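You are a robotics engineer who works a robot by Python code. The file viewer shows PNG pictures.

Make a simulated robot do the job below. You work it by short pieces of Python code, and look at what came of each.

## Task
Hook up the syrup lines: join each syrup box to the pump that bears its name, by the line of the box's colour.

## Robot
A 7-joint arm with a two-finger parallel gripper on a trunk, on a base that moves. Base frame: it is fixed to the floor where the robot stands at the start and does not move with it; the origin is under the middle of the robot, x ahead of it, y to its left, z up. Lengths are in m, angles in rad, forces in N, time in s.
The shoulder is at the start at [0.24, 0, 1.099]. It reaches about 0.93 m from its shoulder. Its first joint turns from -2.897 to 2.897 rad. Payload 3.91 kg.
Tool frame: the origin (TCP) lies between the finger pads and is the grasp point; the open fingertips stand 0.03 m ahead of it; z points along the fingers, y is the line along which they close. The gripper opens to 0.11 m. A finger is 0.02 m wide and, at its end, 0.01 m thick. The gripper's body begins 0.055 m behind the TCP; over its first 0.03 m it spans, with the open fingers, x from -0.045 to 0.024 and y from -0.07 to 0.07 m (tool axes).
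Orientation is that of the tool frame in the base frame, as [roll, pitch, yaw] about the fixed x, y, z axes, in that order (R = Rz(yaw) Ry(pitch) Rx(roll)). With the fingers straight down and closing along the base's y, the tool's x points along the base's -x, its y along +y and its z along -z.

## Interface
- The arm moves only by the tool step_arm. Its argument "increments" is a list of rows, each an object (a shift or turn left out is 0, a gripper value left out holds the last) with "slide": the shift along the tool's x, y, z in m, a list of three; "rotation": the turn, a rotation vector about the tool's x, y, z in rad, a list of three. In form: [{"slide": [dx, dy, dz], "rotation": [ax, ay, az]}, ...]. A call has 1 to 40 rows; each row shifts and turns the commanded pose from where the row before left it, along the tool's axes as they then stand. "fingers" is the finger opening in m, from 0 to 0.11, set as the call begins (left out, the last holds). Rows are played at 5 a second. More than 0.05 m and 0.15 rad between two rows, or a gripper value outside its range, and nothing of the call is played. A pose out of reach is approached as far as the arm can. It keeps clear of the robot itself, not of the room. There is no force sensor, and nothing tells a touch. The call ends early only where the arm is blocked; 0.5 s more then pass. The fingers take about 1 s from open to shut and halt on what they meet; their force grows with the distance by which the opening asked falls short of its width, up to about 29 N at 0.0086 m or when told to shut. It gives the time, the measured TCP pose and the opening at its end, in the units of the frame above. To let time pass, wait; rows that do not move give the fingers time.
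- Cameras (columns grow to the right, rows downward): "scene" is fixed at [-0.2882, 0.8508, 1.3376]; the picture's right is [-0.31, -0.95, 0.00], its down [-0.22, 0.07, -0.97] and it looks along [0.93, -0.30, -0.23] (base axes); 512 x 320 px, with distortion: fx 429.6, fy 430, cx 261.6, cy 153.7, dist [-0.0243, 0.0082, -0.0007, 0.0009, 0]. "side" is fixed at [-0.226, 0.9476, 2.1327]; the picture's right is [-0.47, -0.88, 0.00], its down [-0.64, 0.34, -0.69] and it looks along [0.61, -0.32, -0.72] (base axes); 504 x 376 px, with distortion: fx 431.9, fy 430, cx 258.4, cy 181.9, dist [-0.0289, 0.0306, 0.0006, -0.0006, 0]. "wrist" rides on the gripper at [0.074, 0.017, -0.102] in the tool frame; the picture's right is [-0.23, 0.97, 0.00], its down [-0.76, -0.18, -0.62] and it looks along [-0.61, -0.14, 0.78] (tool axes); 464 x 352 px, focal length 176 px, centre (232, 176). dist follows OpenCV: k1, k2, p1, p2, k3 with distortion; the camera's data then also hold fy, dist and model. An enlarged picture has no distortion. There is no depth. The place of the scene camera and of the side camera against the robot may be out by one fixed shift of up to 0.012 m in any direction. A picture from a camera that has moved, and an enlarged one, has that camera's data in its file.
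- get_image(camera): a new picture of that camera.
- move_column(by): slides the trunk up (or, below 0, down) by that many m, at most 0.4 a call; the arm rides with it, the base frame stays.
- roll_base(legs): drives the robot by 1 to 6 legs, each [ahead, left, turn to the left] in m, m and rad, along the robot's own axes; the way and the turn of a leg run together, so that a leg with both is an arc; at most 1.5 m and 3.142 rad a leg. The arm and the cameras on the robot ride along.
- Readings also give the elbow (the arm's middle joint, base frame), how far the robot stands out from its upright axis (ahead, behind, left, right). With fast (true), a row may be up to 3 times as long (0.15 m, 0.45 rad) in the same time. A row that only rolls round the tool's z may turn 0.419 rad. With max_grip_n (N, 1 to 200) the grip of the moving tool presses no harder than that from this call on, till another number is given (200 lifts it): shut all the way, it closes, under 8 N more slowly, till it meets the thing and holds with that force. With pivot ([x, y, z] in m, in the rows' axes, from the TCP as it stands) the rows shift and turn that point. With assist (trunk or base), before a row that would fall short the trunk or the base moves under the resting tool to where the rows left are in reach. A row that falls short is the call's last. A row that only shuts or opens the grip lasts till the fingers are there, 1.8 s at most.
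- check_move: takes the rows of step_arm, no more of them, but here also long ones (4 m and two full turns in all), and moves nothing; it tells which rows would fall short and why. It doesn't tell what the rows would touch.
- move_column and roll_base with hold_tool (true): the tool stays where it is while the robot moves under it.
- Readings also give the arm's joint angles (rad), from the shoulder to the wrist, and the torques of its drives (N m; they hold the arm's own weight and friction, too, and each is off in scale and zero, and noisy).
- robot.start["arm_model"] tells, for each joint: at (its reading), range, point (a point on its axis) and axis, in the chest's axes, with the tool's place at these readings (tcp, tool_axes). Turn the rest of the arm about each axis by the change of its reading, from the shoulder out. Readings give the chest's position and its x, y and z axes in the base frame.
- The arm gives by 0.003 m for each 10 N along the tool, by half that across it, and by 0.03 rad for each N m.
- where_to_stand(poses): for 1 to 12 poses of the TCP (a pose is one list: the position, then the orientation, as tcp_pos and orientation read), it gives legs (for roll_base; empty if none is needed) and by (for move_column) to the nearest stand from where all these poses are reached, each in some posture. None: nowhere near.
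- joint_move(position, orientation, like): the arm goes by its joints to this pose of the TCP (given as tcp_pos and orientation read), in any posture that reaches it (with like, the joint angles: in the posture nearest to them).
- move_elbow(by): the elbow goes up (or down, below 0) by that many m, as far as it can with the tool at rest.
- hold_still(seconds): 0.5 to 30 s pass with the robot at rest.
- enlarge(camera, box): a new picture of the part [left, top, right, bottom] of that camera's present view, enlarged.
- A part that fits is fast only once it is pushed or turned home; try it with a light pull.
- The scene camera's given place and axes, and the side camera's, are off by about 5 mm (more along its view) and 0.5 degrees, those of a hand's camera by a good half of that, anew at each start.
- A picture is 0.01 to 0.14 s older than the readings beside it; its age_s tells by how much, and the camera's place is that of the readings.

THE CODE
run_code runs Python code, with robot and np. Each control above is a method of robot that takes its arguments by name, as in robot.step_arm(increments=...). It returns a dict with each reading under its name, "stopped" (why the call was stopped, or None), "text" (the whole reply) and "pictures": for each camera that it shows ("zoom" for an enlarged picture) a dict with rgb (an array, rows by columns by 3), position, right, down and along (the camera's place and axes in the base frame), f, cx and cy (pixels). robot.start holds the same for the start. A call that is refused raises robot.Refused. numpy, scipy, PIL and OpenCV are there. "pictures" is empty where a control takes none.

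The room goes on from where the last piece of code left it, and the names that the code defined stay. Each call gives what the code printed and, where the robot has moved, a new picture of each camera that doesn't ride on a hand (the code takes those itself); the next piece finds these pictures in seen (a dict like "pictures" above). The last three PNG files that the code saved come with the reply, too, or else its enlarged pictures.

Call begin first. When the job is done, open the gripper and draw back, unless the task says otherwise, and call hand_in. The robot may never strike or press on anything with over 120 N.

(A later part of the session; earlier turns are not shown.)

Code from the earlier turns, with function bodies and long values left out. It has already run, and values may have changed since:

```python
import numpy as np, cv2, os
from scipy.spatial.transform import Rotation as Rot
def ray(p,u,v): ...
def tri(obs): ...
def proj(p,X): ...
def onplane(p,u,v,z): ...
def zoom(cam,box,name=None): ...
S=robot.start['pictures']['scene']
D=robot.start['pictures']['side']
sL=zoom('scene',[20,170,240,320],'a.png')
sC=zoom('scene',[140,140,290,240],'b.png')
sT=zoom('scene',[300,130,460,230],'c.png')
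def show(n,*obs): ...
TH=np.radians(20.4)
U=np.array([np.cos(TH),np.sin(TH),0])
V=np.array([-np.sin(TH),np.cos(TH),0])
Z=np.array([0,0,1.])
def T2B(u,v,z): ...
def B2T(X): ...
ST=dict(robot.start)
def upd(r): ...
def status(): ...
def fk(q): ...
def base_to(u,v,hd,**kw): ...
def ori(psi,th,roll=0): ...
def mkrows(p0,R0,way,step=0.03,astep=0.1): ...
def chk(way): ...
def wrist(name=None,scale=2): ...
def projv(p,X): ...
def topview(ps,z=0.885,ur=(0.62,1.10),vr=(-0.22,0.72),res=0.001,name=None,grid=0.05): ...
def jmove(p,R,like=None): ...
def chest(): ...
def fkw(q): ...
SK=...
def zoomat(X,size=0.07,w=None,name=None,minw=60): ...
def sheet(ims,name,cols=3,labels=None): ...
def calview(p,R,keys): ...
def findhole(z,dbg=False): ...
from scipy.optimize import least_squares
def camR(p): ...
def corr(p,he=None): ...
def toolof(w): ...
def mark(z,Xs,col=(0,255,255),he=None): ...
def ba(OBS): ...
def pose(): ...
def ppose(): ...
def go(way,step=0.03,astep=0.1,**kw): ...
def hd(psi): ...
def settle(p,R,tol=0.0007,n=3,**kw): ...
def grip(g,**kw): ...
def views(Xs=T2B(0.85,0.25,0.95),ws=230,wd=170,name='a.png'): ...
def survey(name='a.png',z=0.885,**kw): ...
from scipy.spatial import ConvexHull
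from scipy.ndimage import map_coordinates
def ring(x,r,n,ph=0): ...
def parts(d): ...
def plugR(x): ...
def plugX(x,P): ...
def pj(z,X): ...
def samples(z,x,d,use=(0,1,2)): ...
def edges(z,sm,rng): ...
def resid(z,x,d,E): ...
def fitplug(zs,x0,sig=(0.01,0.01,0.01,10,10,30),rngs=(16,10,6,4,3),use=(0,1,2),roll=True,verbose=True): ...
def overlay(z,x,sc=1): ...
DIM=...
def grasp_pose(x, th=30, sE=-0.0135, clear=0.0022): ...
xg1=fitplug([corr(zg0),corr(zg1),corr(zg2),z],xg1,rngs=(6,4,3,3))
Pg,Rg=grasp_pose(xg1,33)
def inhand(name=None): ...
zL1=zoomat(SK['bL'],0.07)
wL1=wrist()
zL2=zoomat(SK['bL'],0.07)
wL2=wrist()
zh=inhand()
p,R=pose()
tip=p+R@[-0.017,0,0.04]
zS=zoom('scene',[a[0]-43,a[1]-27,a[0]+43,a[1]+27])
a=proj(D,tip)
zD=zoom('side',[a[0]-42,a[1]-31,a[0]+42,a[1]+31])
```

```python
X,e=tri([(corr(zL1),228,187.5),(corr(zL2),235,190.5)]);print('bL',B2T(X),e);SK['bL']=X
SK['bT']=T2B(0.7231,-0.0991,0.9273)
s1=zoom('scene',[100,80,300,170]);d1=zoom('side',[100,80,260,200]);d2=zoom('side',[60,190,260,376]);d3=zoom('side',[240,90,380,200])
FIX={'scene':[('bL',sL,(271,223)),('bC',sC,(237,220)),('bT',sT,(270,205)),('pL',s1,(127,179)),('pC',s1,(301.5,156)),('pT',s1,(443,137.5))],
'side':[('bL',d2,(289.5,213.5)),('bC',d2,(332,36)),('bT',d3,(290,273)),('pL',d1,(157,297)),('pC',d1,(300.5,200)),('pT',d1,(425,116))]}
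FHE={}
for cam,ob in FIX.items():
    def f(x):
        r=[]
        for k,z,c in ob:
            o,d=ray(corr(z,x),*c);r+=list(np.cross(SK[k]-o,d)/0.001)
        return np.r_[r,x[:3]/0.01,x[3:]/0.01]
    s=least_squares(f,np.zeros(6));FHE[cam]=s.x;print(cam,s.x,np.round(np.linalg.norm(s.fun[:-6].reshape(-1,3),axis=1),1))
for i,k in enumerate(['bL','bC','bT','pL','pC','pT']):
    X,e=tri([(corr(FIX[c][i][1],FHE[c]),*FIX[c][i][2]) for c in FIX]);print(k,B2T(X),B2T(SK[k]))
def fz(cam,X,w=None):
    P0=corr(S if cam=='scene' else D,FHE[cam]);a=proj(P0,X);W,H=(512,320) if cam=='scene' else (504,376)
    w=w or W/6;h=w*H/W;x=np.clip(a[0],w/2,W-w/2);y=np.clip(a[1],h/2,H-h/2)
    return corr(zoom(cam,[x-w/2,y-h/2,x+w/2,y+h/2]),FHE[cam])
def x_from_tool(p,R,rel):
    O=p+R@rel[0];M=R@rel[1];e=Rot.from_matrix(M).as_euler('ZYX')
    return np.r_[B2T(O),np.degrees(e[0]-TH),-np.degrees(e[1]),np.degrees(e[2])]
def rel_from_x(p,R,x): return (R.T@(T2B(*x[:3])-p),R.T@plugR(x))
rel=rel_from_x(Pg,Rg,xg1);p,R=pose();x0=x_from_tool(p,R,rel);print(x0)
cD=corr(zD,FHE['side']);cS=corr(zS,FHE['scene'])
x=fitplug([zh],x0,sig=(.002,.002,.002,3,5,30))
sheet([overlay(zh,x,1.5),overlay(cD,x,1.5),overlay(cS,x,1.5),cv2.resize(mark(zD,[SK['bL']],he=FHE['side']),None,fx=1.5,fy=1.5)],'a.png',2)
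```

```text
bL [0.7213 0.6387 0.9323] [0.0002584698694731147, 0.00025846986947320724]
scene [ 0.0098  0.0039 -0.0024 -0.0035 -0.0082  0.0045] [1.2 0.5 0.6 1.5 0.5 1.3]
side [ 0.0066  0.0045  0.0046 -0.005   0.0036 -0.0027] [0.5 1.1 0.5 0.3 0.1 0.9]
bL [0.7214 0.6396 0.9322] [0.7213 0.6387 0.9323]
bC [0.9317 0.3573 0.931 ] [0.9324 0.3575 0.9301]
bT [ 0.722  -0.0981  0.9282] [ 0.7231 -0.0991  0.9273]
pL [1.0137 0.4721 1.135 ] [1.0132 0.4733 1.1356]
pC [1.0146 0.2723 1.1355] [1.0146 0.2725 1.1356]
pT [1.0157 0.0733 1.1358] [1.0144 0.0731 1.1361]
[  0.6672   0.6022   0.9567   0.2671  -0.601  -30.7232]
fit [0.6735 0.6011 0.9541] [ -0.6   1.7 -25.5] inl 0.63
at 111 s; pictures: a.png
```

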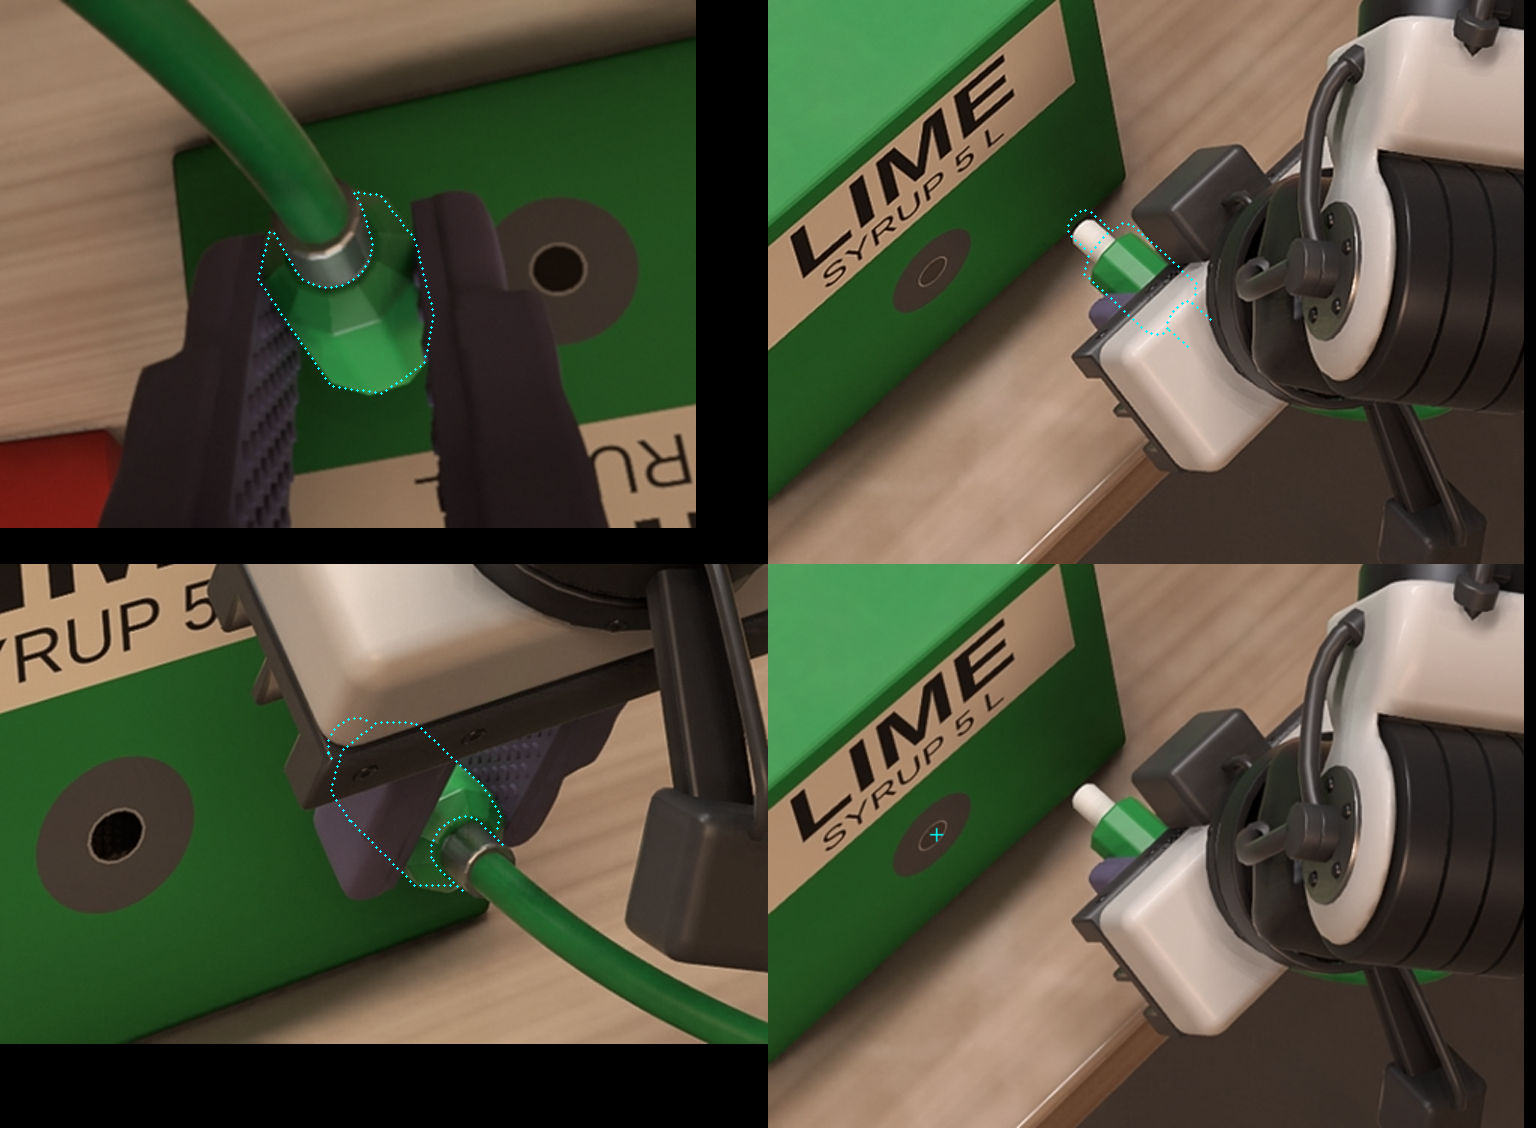

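```python
_samples=samples
def samples(z,x,d,use=(0,1,2)):
    out=_samples(z,x,d,use)
    if 'smin' in z or 'smax' in z:
        Ps=parts(d);out=[o for o in out if z.get('smin',-1)<(Ps[o[0]][o[1]]*(1-o[3])+Ps[o[0]][o[2]]*o[3])[0]<z.get('smax',1)]
    return out
cD['smin']=-0.010
x=fitplug([zh,cD],x0,sig=(.003,.003,.003,3,5,30))
sheet([overlay(zh,x,1.5),overlay(cD,x,1.5),overlay(cS,x,1.5)],'a.png',2)
p,R=toolof(zL2);rel=rel_from_x(p,R,x);print(rel[0],rel[1][:,0],rel_from_x(Pg,Rg,xg1)[0])
# box face direction from its lower front edge
topview([corr(wL1)],z=0.881,ur=(0.66,0.80),vr=(0.50,0.76),res=0.0003,grid=0.02,name='b.png');
```

```text
fit [0.6694 0.6026 0.9555] [  0.8   1.3 -19.9] inl 0.68
[-0.0144  0.0005  0.0363] [-0.8034  0.0087  0.5954] [-0.0135  0.      0.034 ]
at 111 s; pictures: a.png, b.png
```

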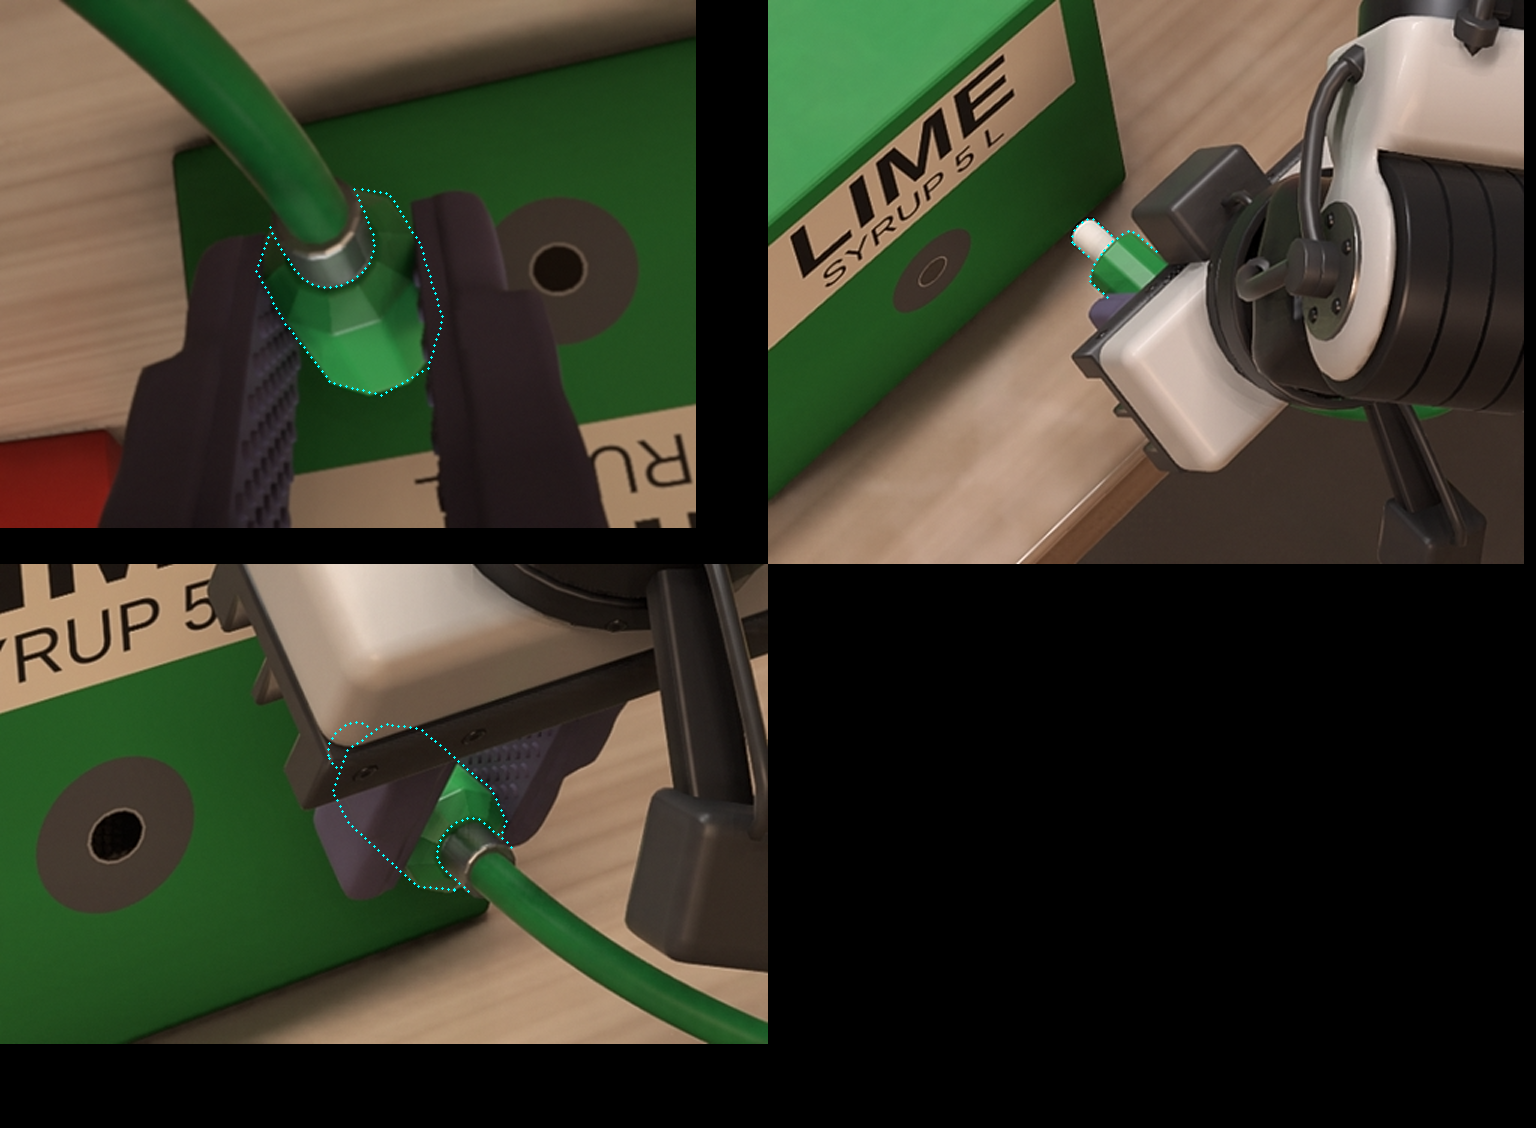

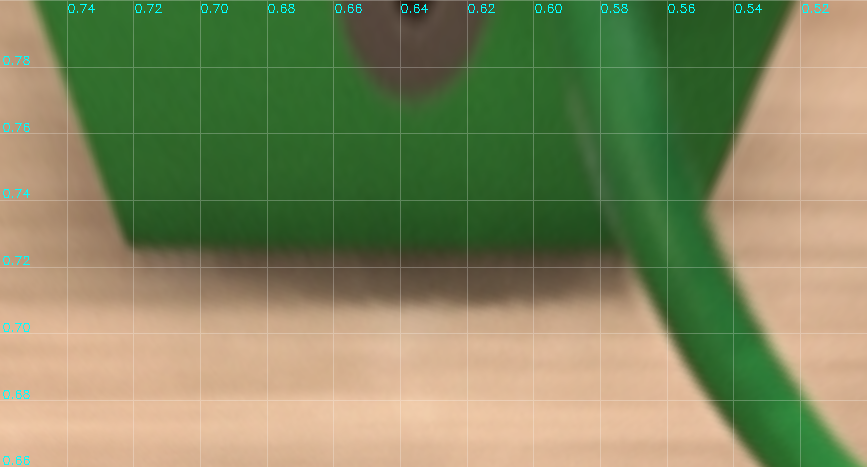

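```python
def tool_for(Sx,psi,tipt,th,d):
    R=ori(psi,th);return Sx+hd(psi)*d-R@tipt,R
tipt=rel[0]+rel[1][:,0]*0.016;print(tipt)
thI=37.3
P,R=tool_for(SK['bL'],0,tipt,thI,-0.025)
go((P-V*0.03,R),step=0.012);zL3=zoomat(SK['bL'],0.07)
P,R=tool_for(SK['bL'],0,tipt,thI,-0.012)
go([(P-U*0.013,R),(P,R)],step=0.008)
zh=inhand();cD=fz('side',SK['bL']);cS=fz('scene',SK['bL'])
e=findhole(zL3);print(e)
p,R=toolof(zoomat(SK['bL'],0.07));x=x_from_tool(p,R,rel);print(x, B2T(p+R@tipt-SK['bL']))
sheet([mark(zL3,[SK['bL']]),overlay(zh,x),overlay(cD,x),overlay(cS,x)],'a.png',2)
```

```text
[-0.0273  0.0006  0.0458]
err mm(T) [2.8 0.2 1.1] deg [-0.15  0.08  0.32]
err mm(T) [-0.8 -1.2 -0.7] deg [-0.12  0.04 -0.32]
None
[  0.694    0.64     0.9329   0.8332   0.7962 -19.704 ] [-0.0113  0.0015  0.0008]
at 115 s; pictures: scene, side, a.png
```

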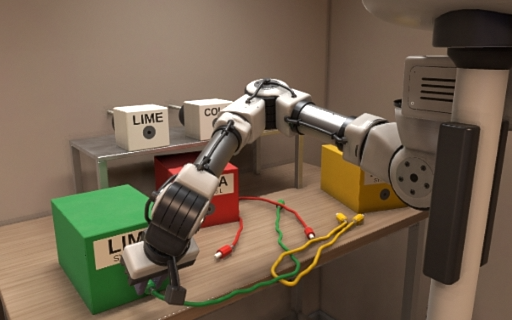

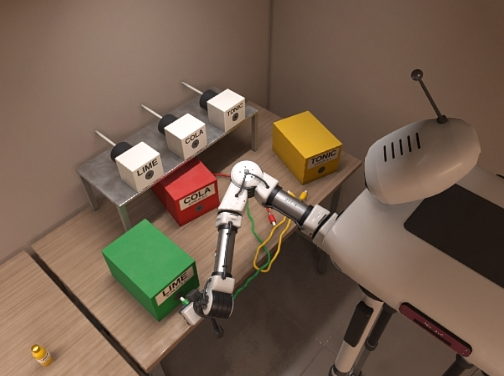

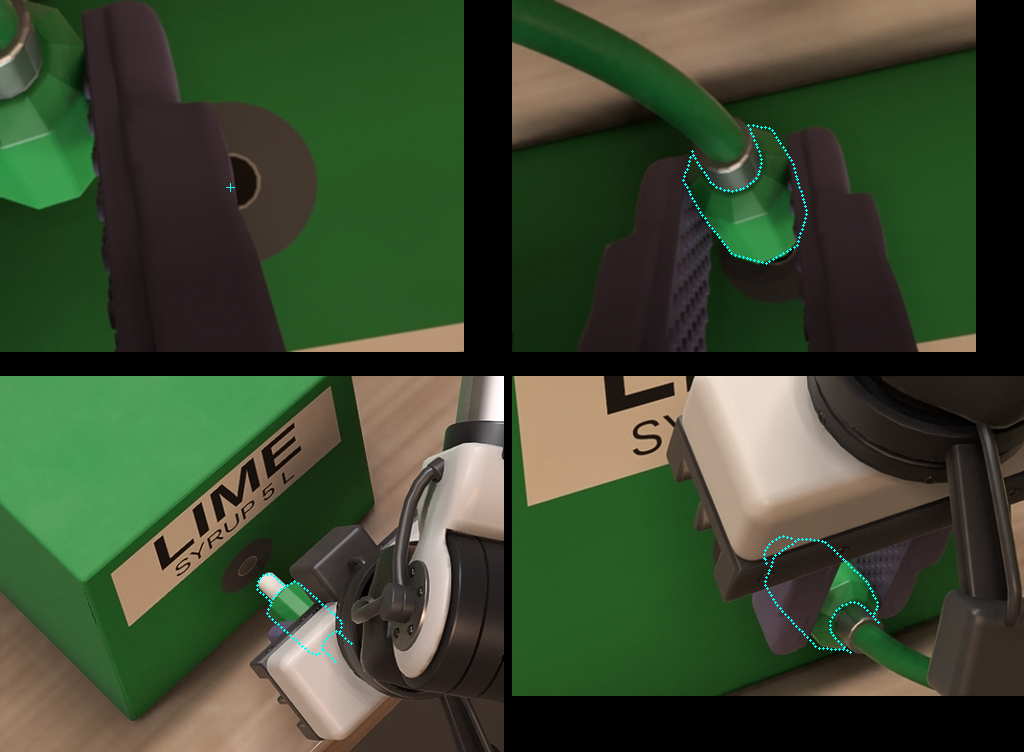

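```python
def circ(Sx,psi,r,n=72):
    a=np.arange(n)*2*np.pi/n;l=hd(psi+90);return Sx+r*(np.cos(a)[:,None]*l+np.sin(a)[:,None]*Z)
def ovsock(z,Sx,psi,x=None,sc=2,gain=1.8,rs=(0.0058,0.017)):
    im=np.clip(cv2.resize(np.ascontiguousarray(z['rgb']),None,fx=sc,fy=sc,interpolation=cv2.INTER_CUBIC).astype(float)*gain,0,255).astype(np.uint8)
    put=lambda p,c:cv2.circle(im,(int(round((p[0]+.5)*sc-.5)),int(round((p[1]+.5)*sc-.5))),1,c,-1)
    for r in rs:
        for p in pj(z,circ(Sx,psi,r)): put(p,(255,255,0))
    if x is not None:
        for k,i,j,t,p,n in samples(z,x,DIM): put(p,(0,255,255))
    return im
zc=corr(zoomat(SK['bL'],0.05));p,R=pose();x=x_from_tool(p,R,rel)
sheet([ovsock(corr(zL1),SK['bL'],0,sc=1.6),ovsock(zc,SK['bL'],0,x,sc=1.6),ovsock(corr(zL3),SK['bL'],0,sc=1.6),ovsock(cD,SK['bL'],0,x,sc=1.6,gain=1.2)],'a.png',2)
```

```text
at 116 s; pictures: a.png
```

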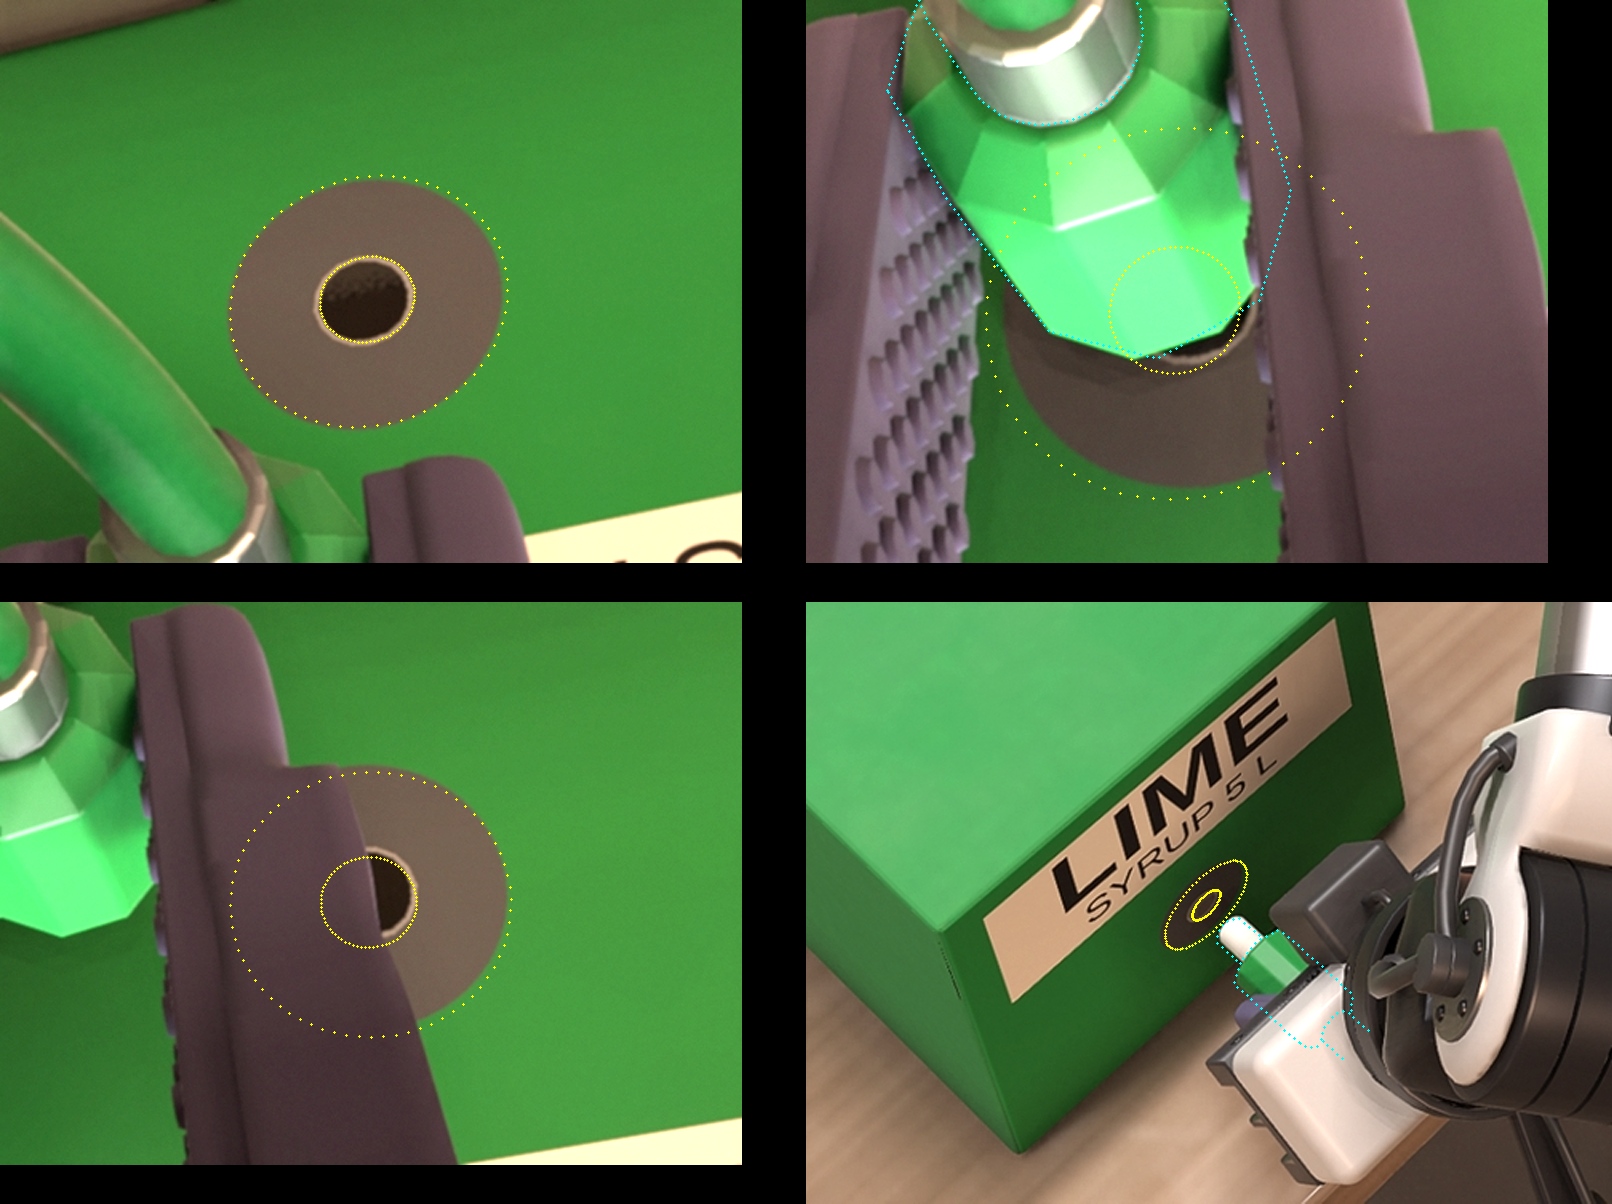

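```python
def occl(z,p,R,x,gap,pts,m=6):
    hulls=[]
    for s in(-1,1):
        for (z0,z1,th_) in[(0.03,0.005,0.012),(0.012,-0.06,0.022)]:
            B=np.array([[a,s*(gap/2-0.001+b),c] for a in(-0.0115,0.0115) for b in(0,th_) for c in(z0,z1)])
            hulls.append(ConvexHull(pj(z,p+B@R.T)))
    if x is not None:
        hulls+=[ConvexHull(pj(z,plugX(x,P))) for P in parts(DIM)]
    return np.array([any(np.max(h.equations[:,:2]@q+h.equations[:,2])<m for h in hulls) for q in pts])
def fitsock(z,Sx,psi,p,R,x,rngs=(20,12,6,4)):
    if 'lab' not in z: z['lab']=cv2.GaussianBlur(cv2.cvtColor(np.ascontiguousarray(z['rgb']),cv2.COLOR_RGB2LAB).astype(np.float32),(0,0),1.0)
    l=hd(psi+90);y=np.zeros(2);H,W=z['rgb'].shape[:2]
    for rng in rngs:
        C=Sx+y[0]*l+y[1]*Z;E=[]
        for r,kind in[(0.017,0),(0.006,1)]:
            X=circ(C,psi,r,120 if kind==0 else 60);q=pj(z,X);t=np.roll(q,-1,0)-np.roll(q,1,0);n=np.c_[t[:,1],-t[:,0]];n/=np.linalg.norm(n,axis=1)[:,None]
            oc=occl(z,p,R,x,ST['finger_gap'],q,m=max(4,rng*0.5));ts=np.arange(-rng-1,rng+1.01,0.5)
            for i in np.where(~oc)[0]:
                s=q[i]+ts[:,None]*n[i]
                if s.min()<1 or s[:,0].max()>W-2 or s[:,1].max()>H-2: continue
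                v=np.stack([map_coordinates(z['lab'][...,c],[s[:,1],s[:,0]],order=1) for c in range(3)],1)
                g=np.linalg.norm(v[4:]-v[:-4],axis=1) if kind==0 else v[2:-2,0]-np.median(v[:,0])
                m=np.argmax(g)
                if g[m]>4 and 0<m<len(g)-1: E.append((X[i]-C,s[2+m],n[i]))
        if len(E)<8: print('few edges',len(E));return C
        A=np.array([e[0] for e in E]);B=np.array([e[1] for e in E]);N=np.array([e[2] for e in E])
        f=lambda yy:np.r_[np.sum((pj(z,A+Sx+yy[0]*l+yy[1]*Z)-B)*N,1),yy/0.002]
        s=least_squares(f,y,loss='cauchy',f_scale=max(1,rng/5),x_scale=0.001);y=s.x
    print('sock shift mm',np.round(y*1000,1),'n',len(E),'inl',np.sum(np.abs(s.fun[:-2])<1.5));return Sx+y[0]*l+y[1]*Z
def look(key,psi,name='a.png',extra=()):
    z0=zoomat(SK[key],0.05);p,R=toolof(z0);z=corr(z0);x=x_from_tool(p,R,rel)
    C=fitsock(z,SK[key],psi,p,R,x);d=p+R@tipt-C
    off=np.array([d@hd(psi),d@hd(psi+90),d[2]]);print('tip-socket mm (along,left,up)',np.round(off*1000,1),'plug yaw,pitch',np.round(x[3:5],1))
    sheet([ovsock(z,C,psi,x,sc=1.6),ovsock(fz('side',SK[key]),SK[key],psi,None,sc=1.5,gain=1.2,rs=())]+list(extra),name,2)
    return off
def nudge(psi,a=0,l=0,u=0,n=1,**kw):
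    p,R=pose();d=R.T@(a*hd(psi)+l*hd(psi+90)+u*Z)/n
    r=upd(robot.step_arm(increments=[{'slide':[float(t) for t in d]}]*n,**kw))
    if r.get('stopped') or not r['text'].startswith('time'): print(r['text'].split('time:')[0])
    return r
SK['bL']=T2B(0.7235,0.6392,0.9310)
off=look('bL',0)
nudge(0,0.006,-off[1],-off[2],n=2)
off=look('bL',0)
```

```text
sock shift mm [0.8 0. ] n 38 inl 29
tip-socket mm (along,left,up) [-13.5   0.3   2.1] plug yaw,pitch [0.8 0.8]
sock shift mm [-1.2 -0.6] n 40 inl 28
tip-socket mm (along,left,up) [-6.1 -0.4 -1.4] plug yaw,pitch [0.7 0.9]
at 117 s; pictures: scene, side, a.png
```

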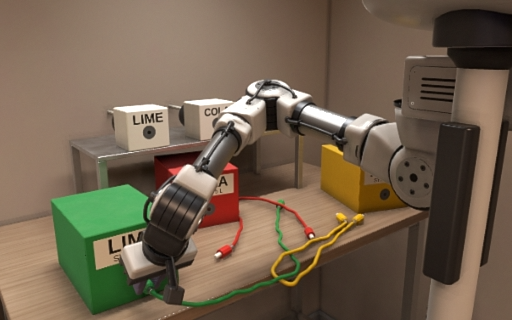

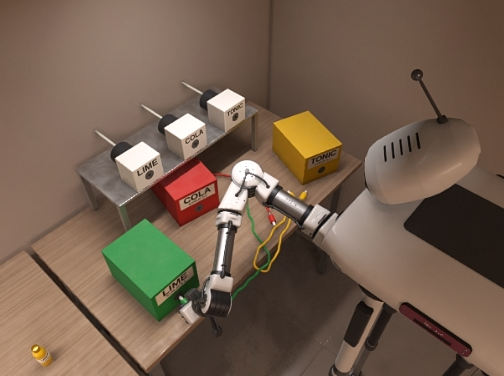

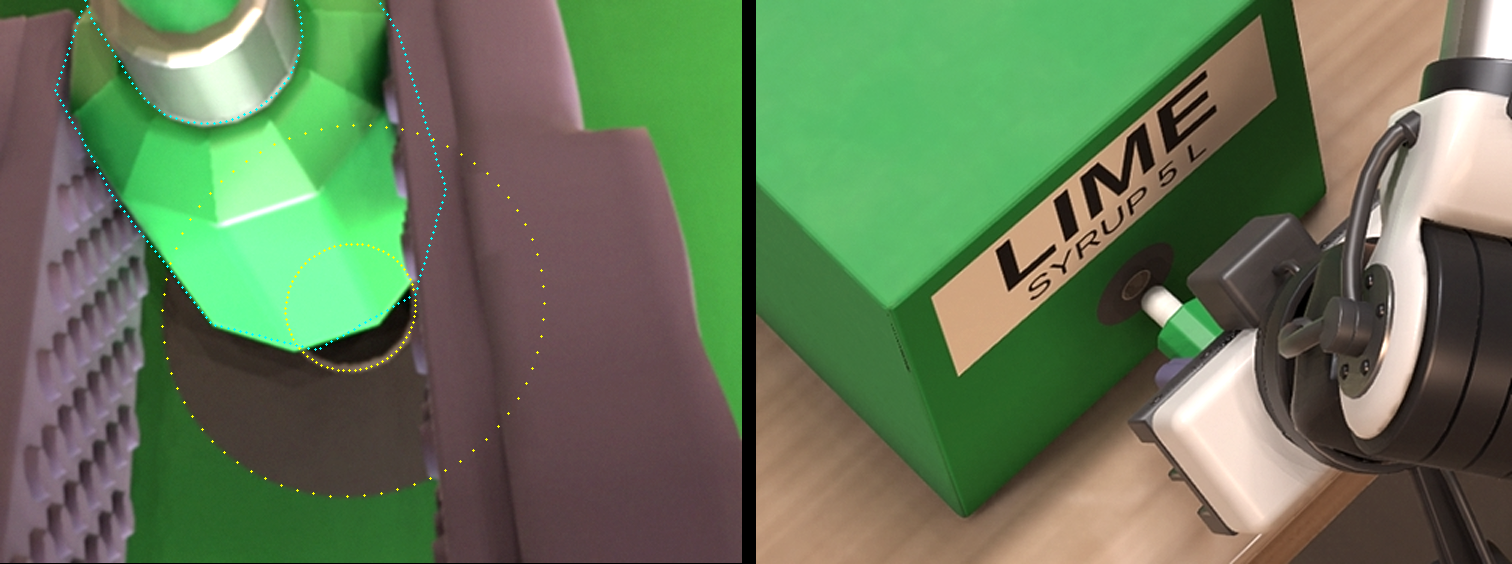

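```python
nudge(0,0.003,0.0003,0.0013,n=2)
off=look('bL',0);print(ST['joint torques'])
```

```text
sock shift mm [-0.2 -0.9] n 24 inl 24
tip-socket mm (along,left,up) [-3.3  0.3  0.4] plug yaw,pitch [0.8 0.8]
[0.59, 9.7, 5.91, -1.46, -0.76, -0.43, 0.03]
at 118 s; pictures: scene, side, a.png
```

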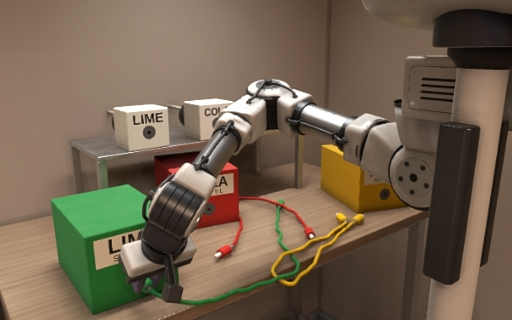

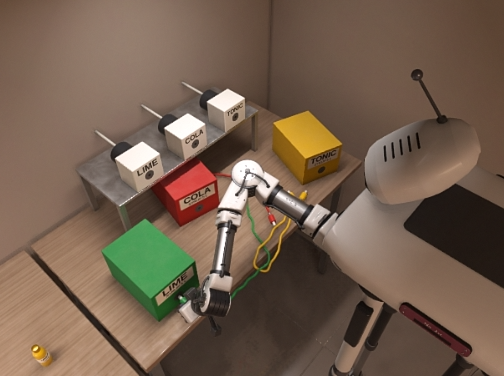

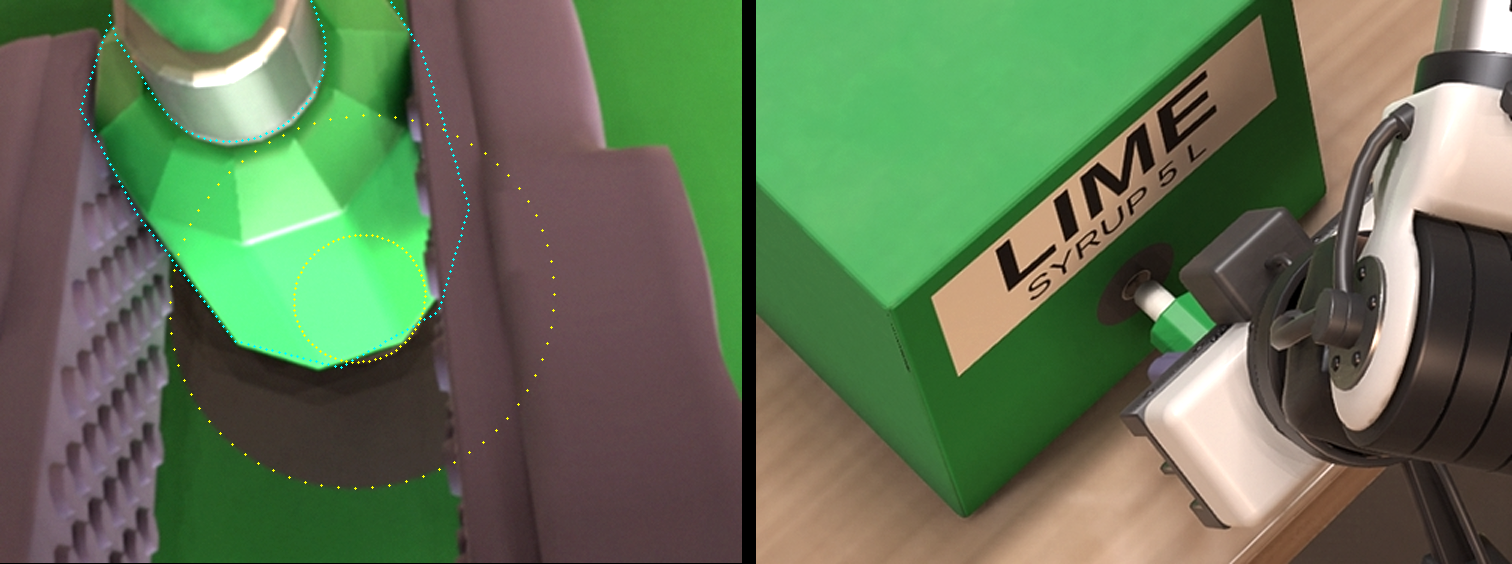

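```python
def force(t0):
    q=np.array(ST['joint angles']);c,C=chest();p,R,pts,ax=fk(q);tp=p+R@[0,0,0.03]
    J=np.array([C@np.cross(ax[i],tp-pts[i]) for i in range(7)])
    W=np.array([.5,.5,.5,.7,1.5,1.5,1.5])
    F=np.linalg.lstsq(J*W[:,None],(np.array(ST['joint torques'])-t0)*W,rcond=None)[0];return np.round(B2T(F),1)
t0=np.array(ST['joint torques'])
for i in range(3):
    nudge(0,0.003,n=2);p,R=pose();print(np.round(B2T(p+R@tipt-SK['bL'])*1000,1),force(t0),ST['joint torques'])
off=look('bL',0)
```

```text
[ 0.1 -0.7  0.5] [-0.1  0.1 -0.5] [0.38, 9.04, 5.84, -1.32, -0.78, -0.43, 0.04]
[ 1.5 -0.6 -0.3] [ 0.2  0.2 -0. ] [0.52, 9.28, 6.16, -1.58, -0.84, -0.47, 0.03]
[4.5 1.  0.1] [ 2.2 -0.2  3.2] [0.77, 10.44, 6.61, -2.35, -1.59, -1.21, 0.08]
sock shift mm [0.6 0.5] n 22 inl 22
tip-socket mm (along,left,up) [ 4.5  0.4 -0.4] plug yaw,pitch [0.8 0.3]
at 121 s; pictures: scene, side, a.png
```

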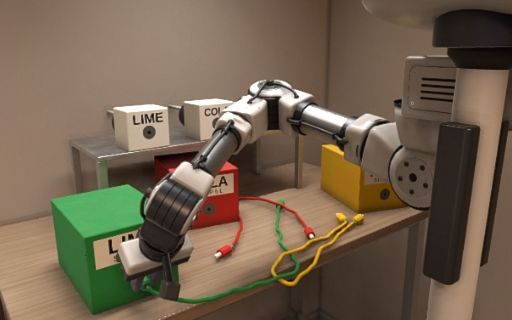

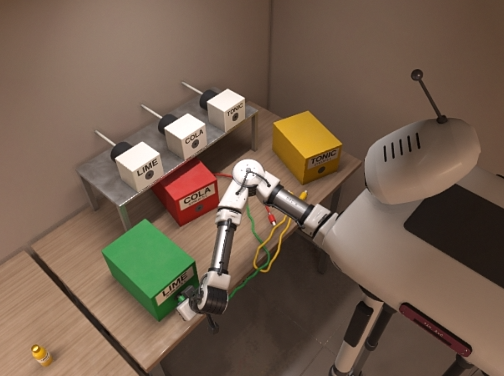

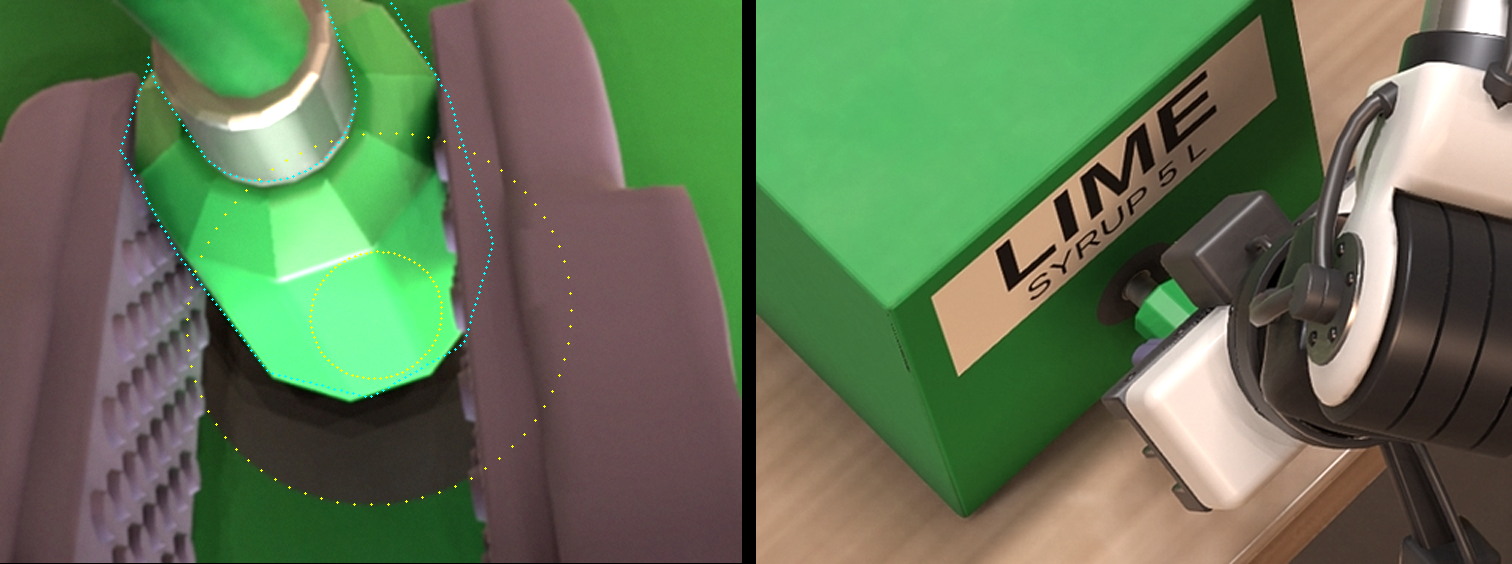

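```python
def depth(key,psi):
    p,R=pose();d=p+R@tipt-SK[key];return np.round(np.array([d@hd(psi),d@hd(psi+90),d[2]])*1000,1)
for i in range(5):
    nudge(0,0.003,n=2);F=force(t0);d=depth('bL',0);print(d,F,ST['joint torques'],ST['finger_gap'])
    if np.linalg.norm(F)>18 or d[0]>16.5: break
off=look('bL',0)
```

```text
[ 5.6 -0.4 -0.1] [5.2 1.3 2.2] [1.95, 10.8, 6.77, -3.33, -2.15, -1.07, 0.01] 0.02
[ 9.   1.1 -0.9] [3.5 2.  2.4] [1.05, 10.67, 6.8, -2.59, -2.11, -0.77, -0.01] 0.02
[10.7  0.7 -0. ] [6.4 1.7 3.3] [1.59, 11.16, 6.87, -3.9, -2.61, -1.36, -0.02] 0.02
[11.1  0.1 -0.3] [10.5  2.   2.9] [3.48, 11.78, 6.53, -4.95, -3.37, -1.65, 0.01] 0.02
[12.2  0.5 -0.7] [14.6  2.3  1. ] [4.2, 11.85, 5.5, -6.42, -3.86, -1.99, 0.05] 0.02
sock shift mm [-0.  -0.6] n 20 inl 20
tip-socket mm (along,left,up) [12.2  0.5 -0.1] plug yaw,pitch [ 1.  -0.2]
at 124 s; pictures: scene, side, a.png
```

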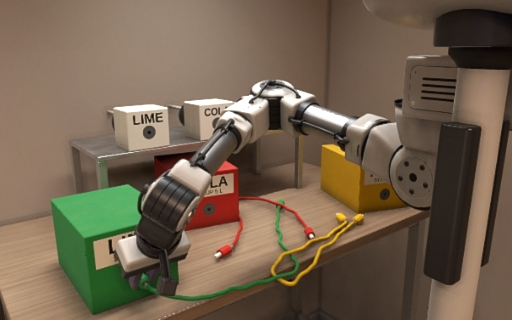

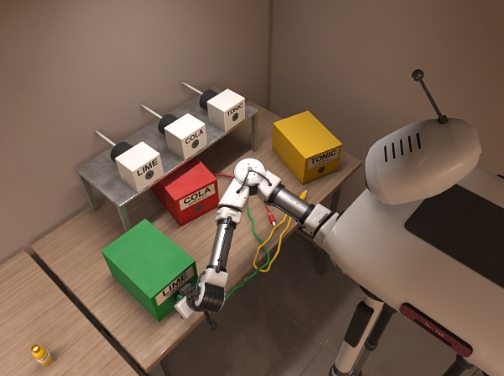

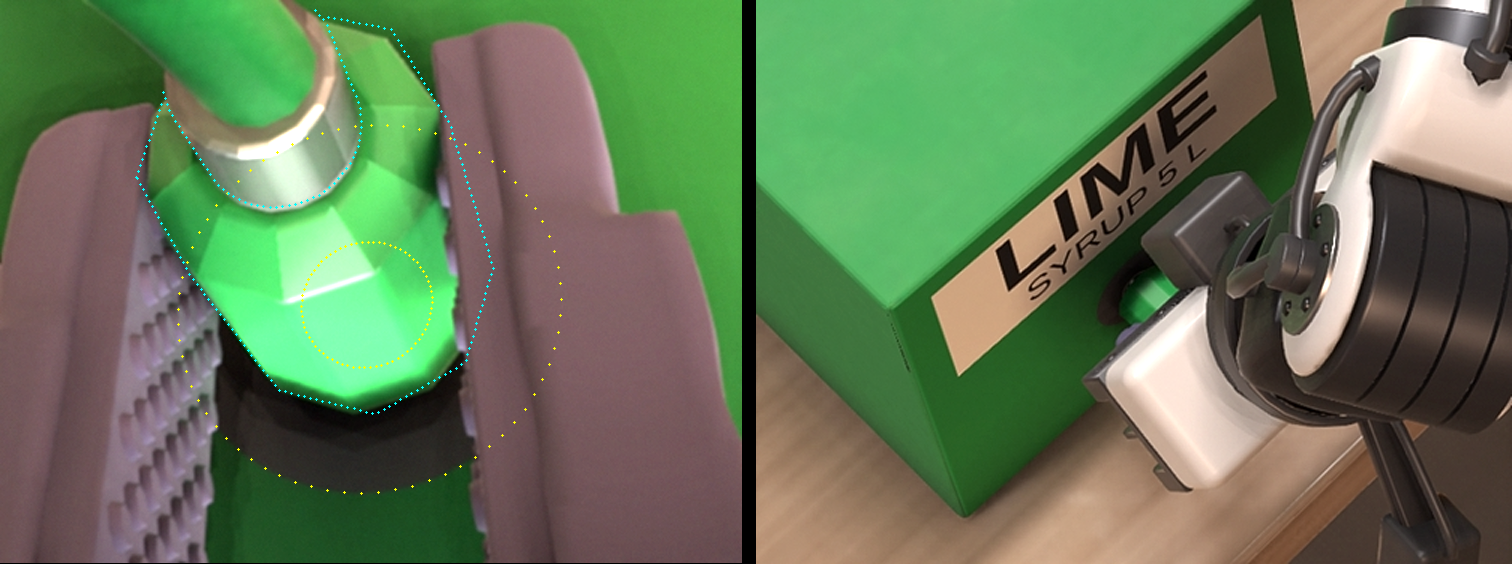

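```python
def crop(z,X,half=45,sc=7,gain=1.5,x=None):
    a=proj(z,X);x0,y0=int(a[0]-half),int(a[1]-half);q=dict(z);q.pop('lab',None)
    x0=max(x0,0);y0=max(y0,0)
    q['rgb']=np.clip(z['rgb'][y0:y0+2*half,x0:x0+2*half].astype(float)*gain,0,255).astype(np.uint8);q['cx']-=x0;q['cy']-=y0
    if x is None: return cv2.resize(q['rgb'],None,fx=sc,fy=sc,interpolation=cv2.INTER_CUBIC)
    return overlay(q,x,sc)
xs=np.r_[B2T(SK['bL']),0,0,-20]
ims=[crop(fz('side',SK['bL']),SK['bL'],sc=5,x=xs)]
for i in range(2):
    nudge(0,0.003,n=2);F=force(t0);d=depth('bL',0);print(d,F,ST['joint torques'],ST['finger_gap'])
    ims.append(crop(fz('side',SK['bL']),SK['bL'],sc=5,x=xs))
    if np.linalg.norm(F)>24 or d[0]>16.5: break
sheet(ims,'b.png',3);off=look('bL',0)
```

```text
[16.7  1.1 -1.3] [12.5  0.3  2.9] [4.4, 12.15, 6.05, -5.84, -3.4, -2.21, 0.0] 0.0197
sock shift mm [ 0.5 -1.3] n 19 inl 19
tip-socket mm (along,left,up) [16.7  0.6  0. ] plug yaw,pitch [ 1.1 -0.1]
at 125 s; pictures: scene, side, b.png, a.png
```

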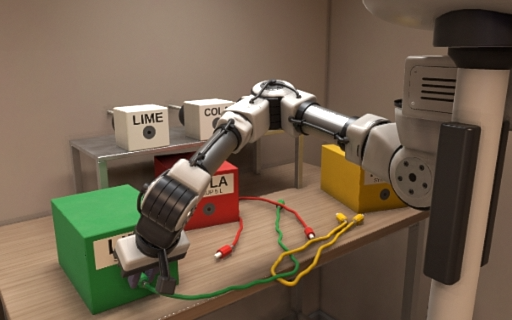

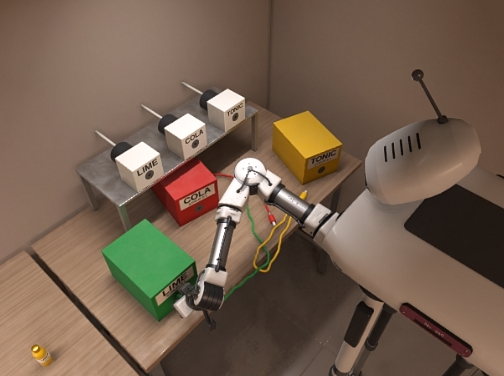

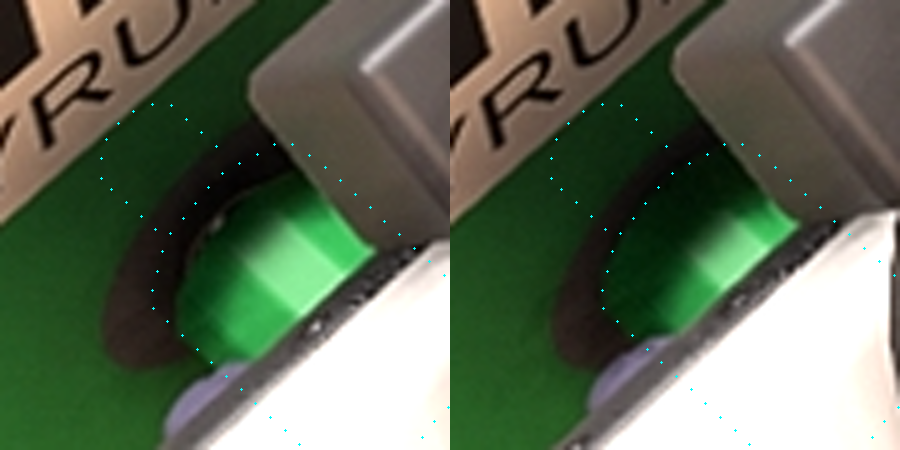

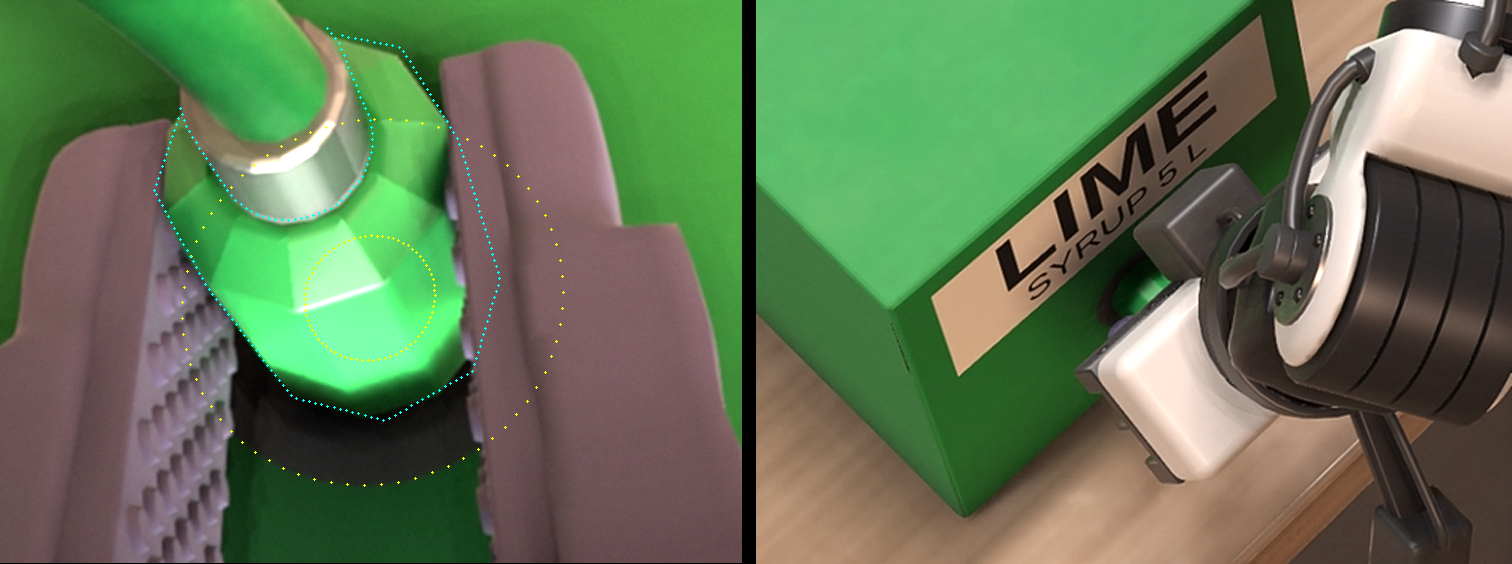

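```python
for a in [0.002,-0.004,-0.004,-0.003,-0.002,-0.002]:
    nudge(0,a,n=2);F=force(t0);d=depth('bL',0);print(a,d,F,ST['finger_gap'])
    if F[0]<-4.5: break
sheet([crop(fz('side',SK['bL']),SK['bL'],sc=5,x=xs)],'a.png')
```

```text
0.002 [17.2  1.6 -0.5] [15.5  0.9  2.2] 0.0197
-0.004 [18.   1.2 -0.6] [10.   0.6  1.5] 0.0197
-0.004 [17.  -0.7  0.9] [ 1.1 -2.   4. ] 0.0197
-0.003 [17.  -0.4 -0.2] [-5.6 -2.3  3.3] 0.0197
at 127 s; pictures: scene, side, a.png
```

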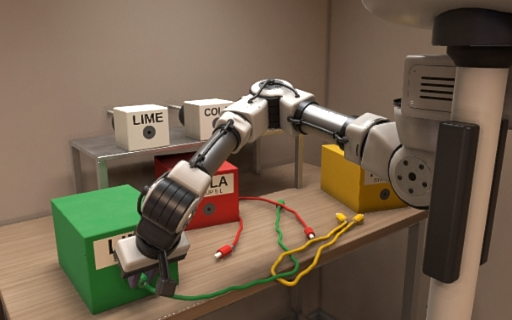

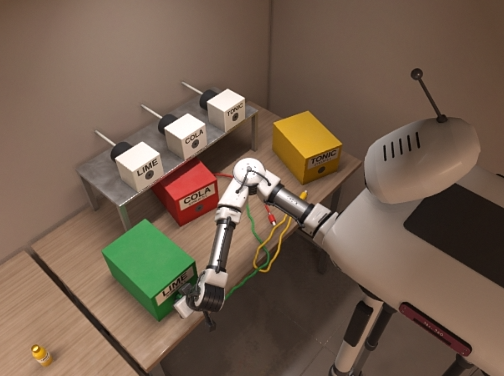

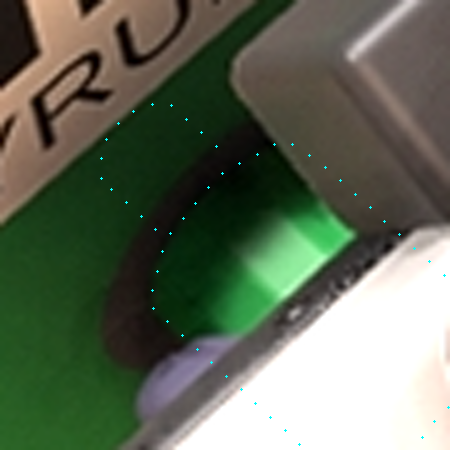

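```python
nudge(0,0.003,n=2);print(force(t0))
grip(0.042)
p,R=pose()
go([(p-R[:,2]*0.04,R),(p-R[:,2]*0.06+Z*0.09,R)],step=0.015)
sheet([crop(fz('side',SK['bL']),SK['bL'],half=70,sc=4),crop(fz('scene',SK['bL']),SK['bL'],half=140,sc=2)],'b.png',2)
go([(T2B(0.72,0.45,1.14),ori(0,20)),(T2B(0.76,0.27,1.14),ori(0,0))],fingers=0.11)
sv=survey(res=0.0007,vr=(-0.15,0.70),ur=(0.55,1.02));status()
```

```text
[-0.   0.1  1.5]
gap 0.0421
err mm(T) [ 0.8  0.6 -0.2] deg [-0.    0.04 -0.04]
err mm(T) [ 0.6 -1.1 -0.6] deg [ 0.2   0.28 -0.13]
t 135.2 tcp(T) [0.7594 0.2711 1.1406] rpy [-3.139  0.003 -2.783] gap 0.1102 
 q [1.124, 1.854, -1.201, 2.014, 1.986, -1.768, 0.977] elbow(T) [ 0.5346 -0.0012  1.2635] 
 base [0.011, 0.3183, 0.352] T [0.1213 0.2945] trunk [-0.664, 0.018] out [0.689, 0.34, 0.34, 0.363]
at 135 s; pictures: scene, side, b.png, a.png
```

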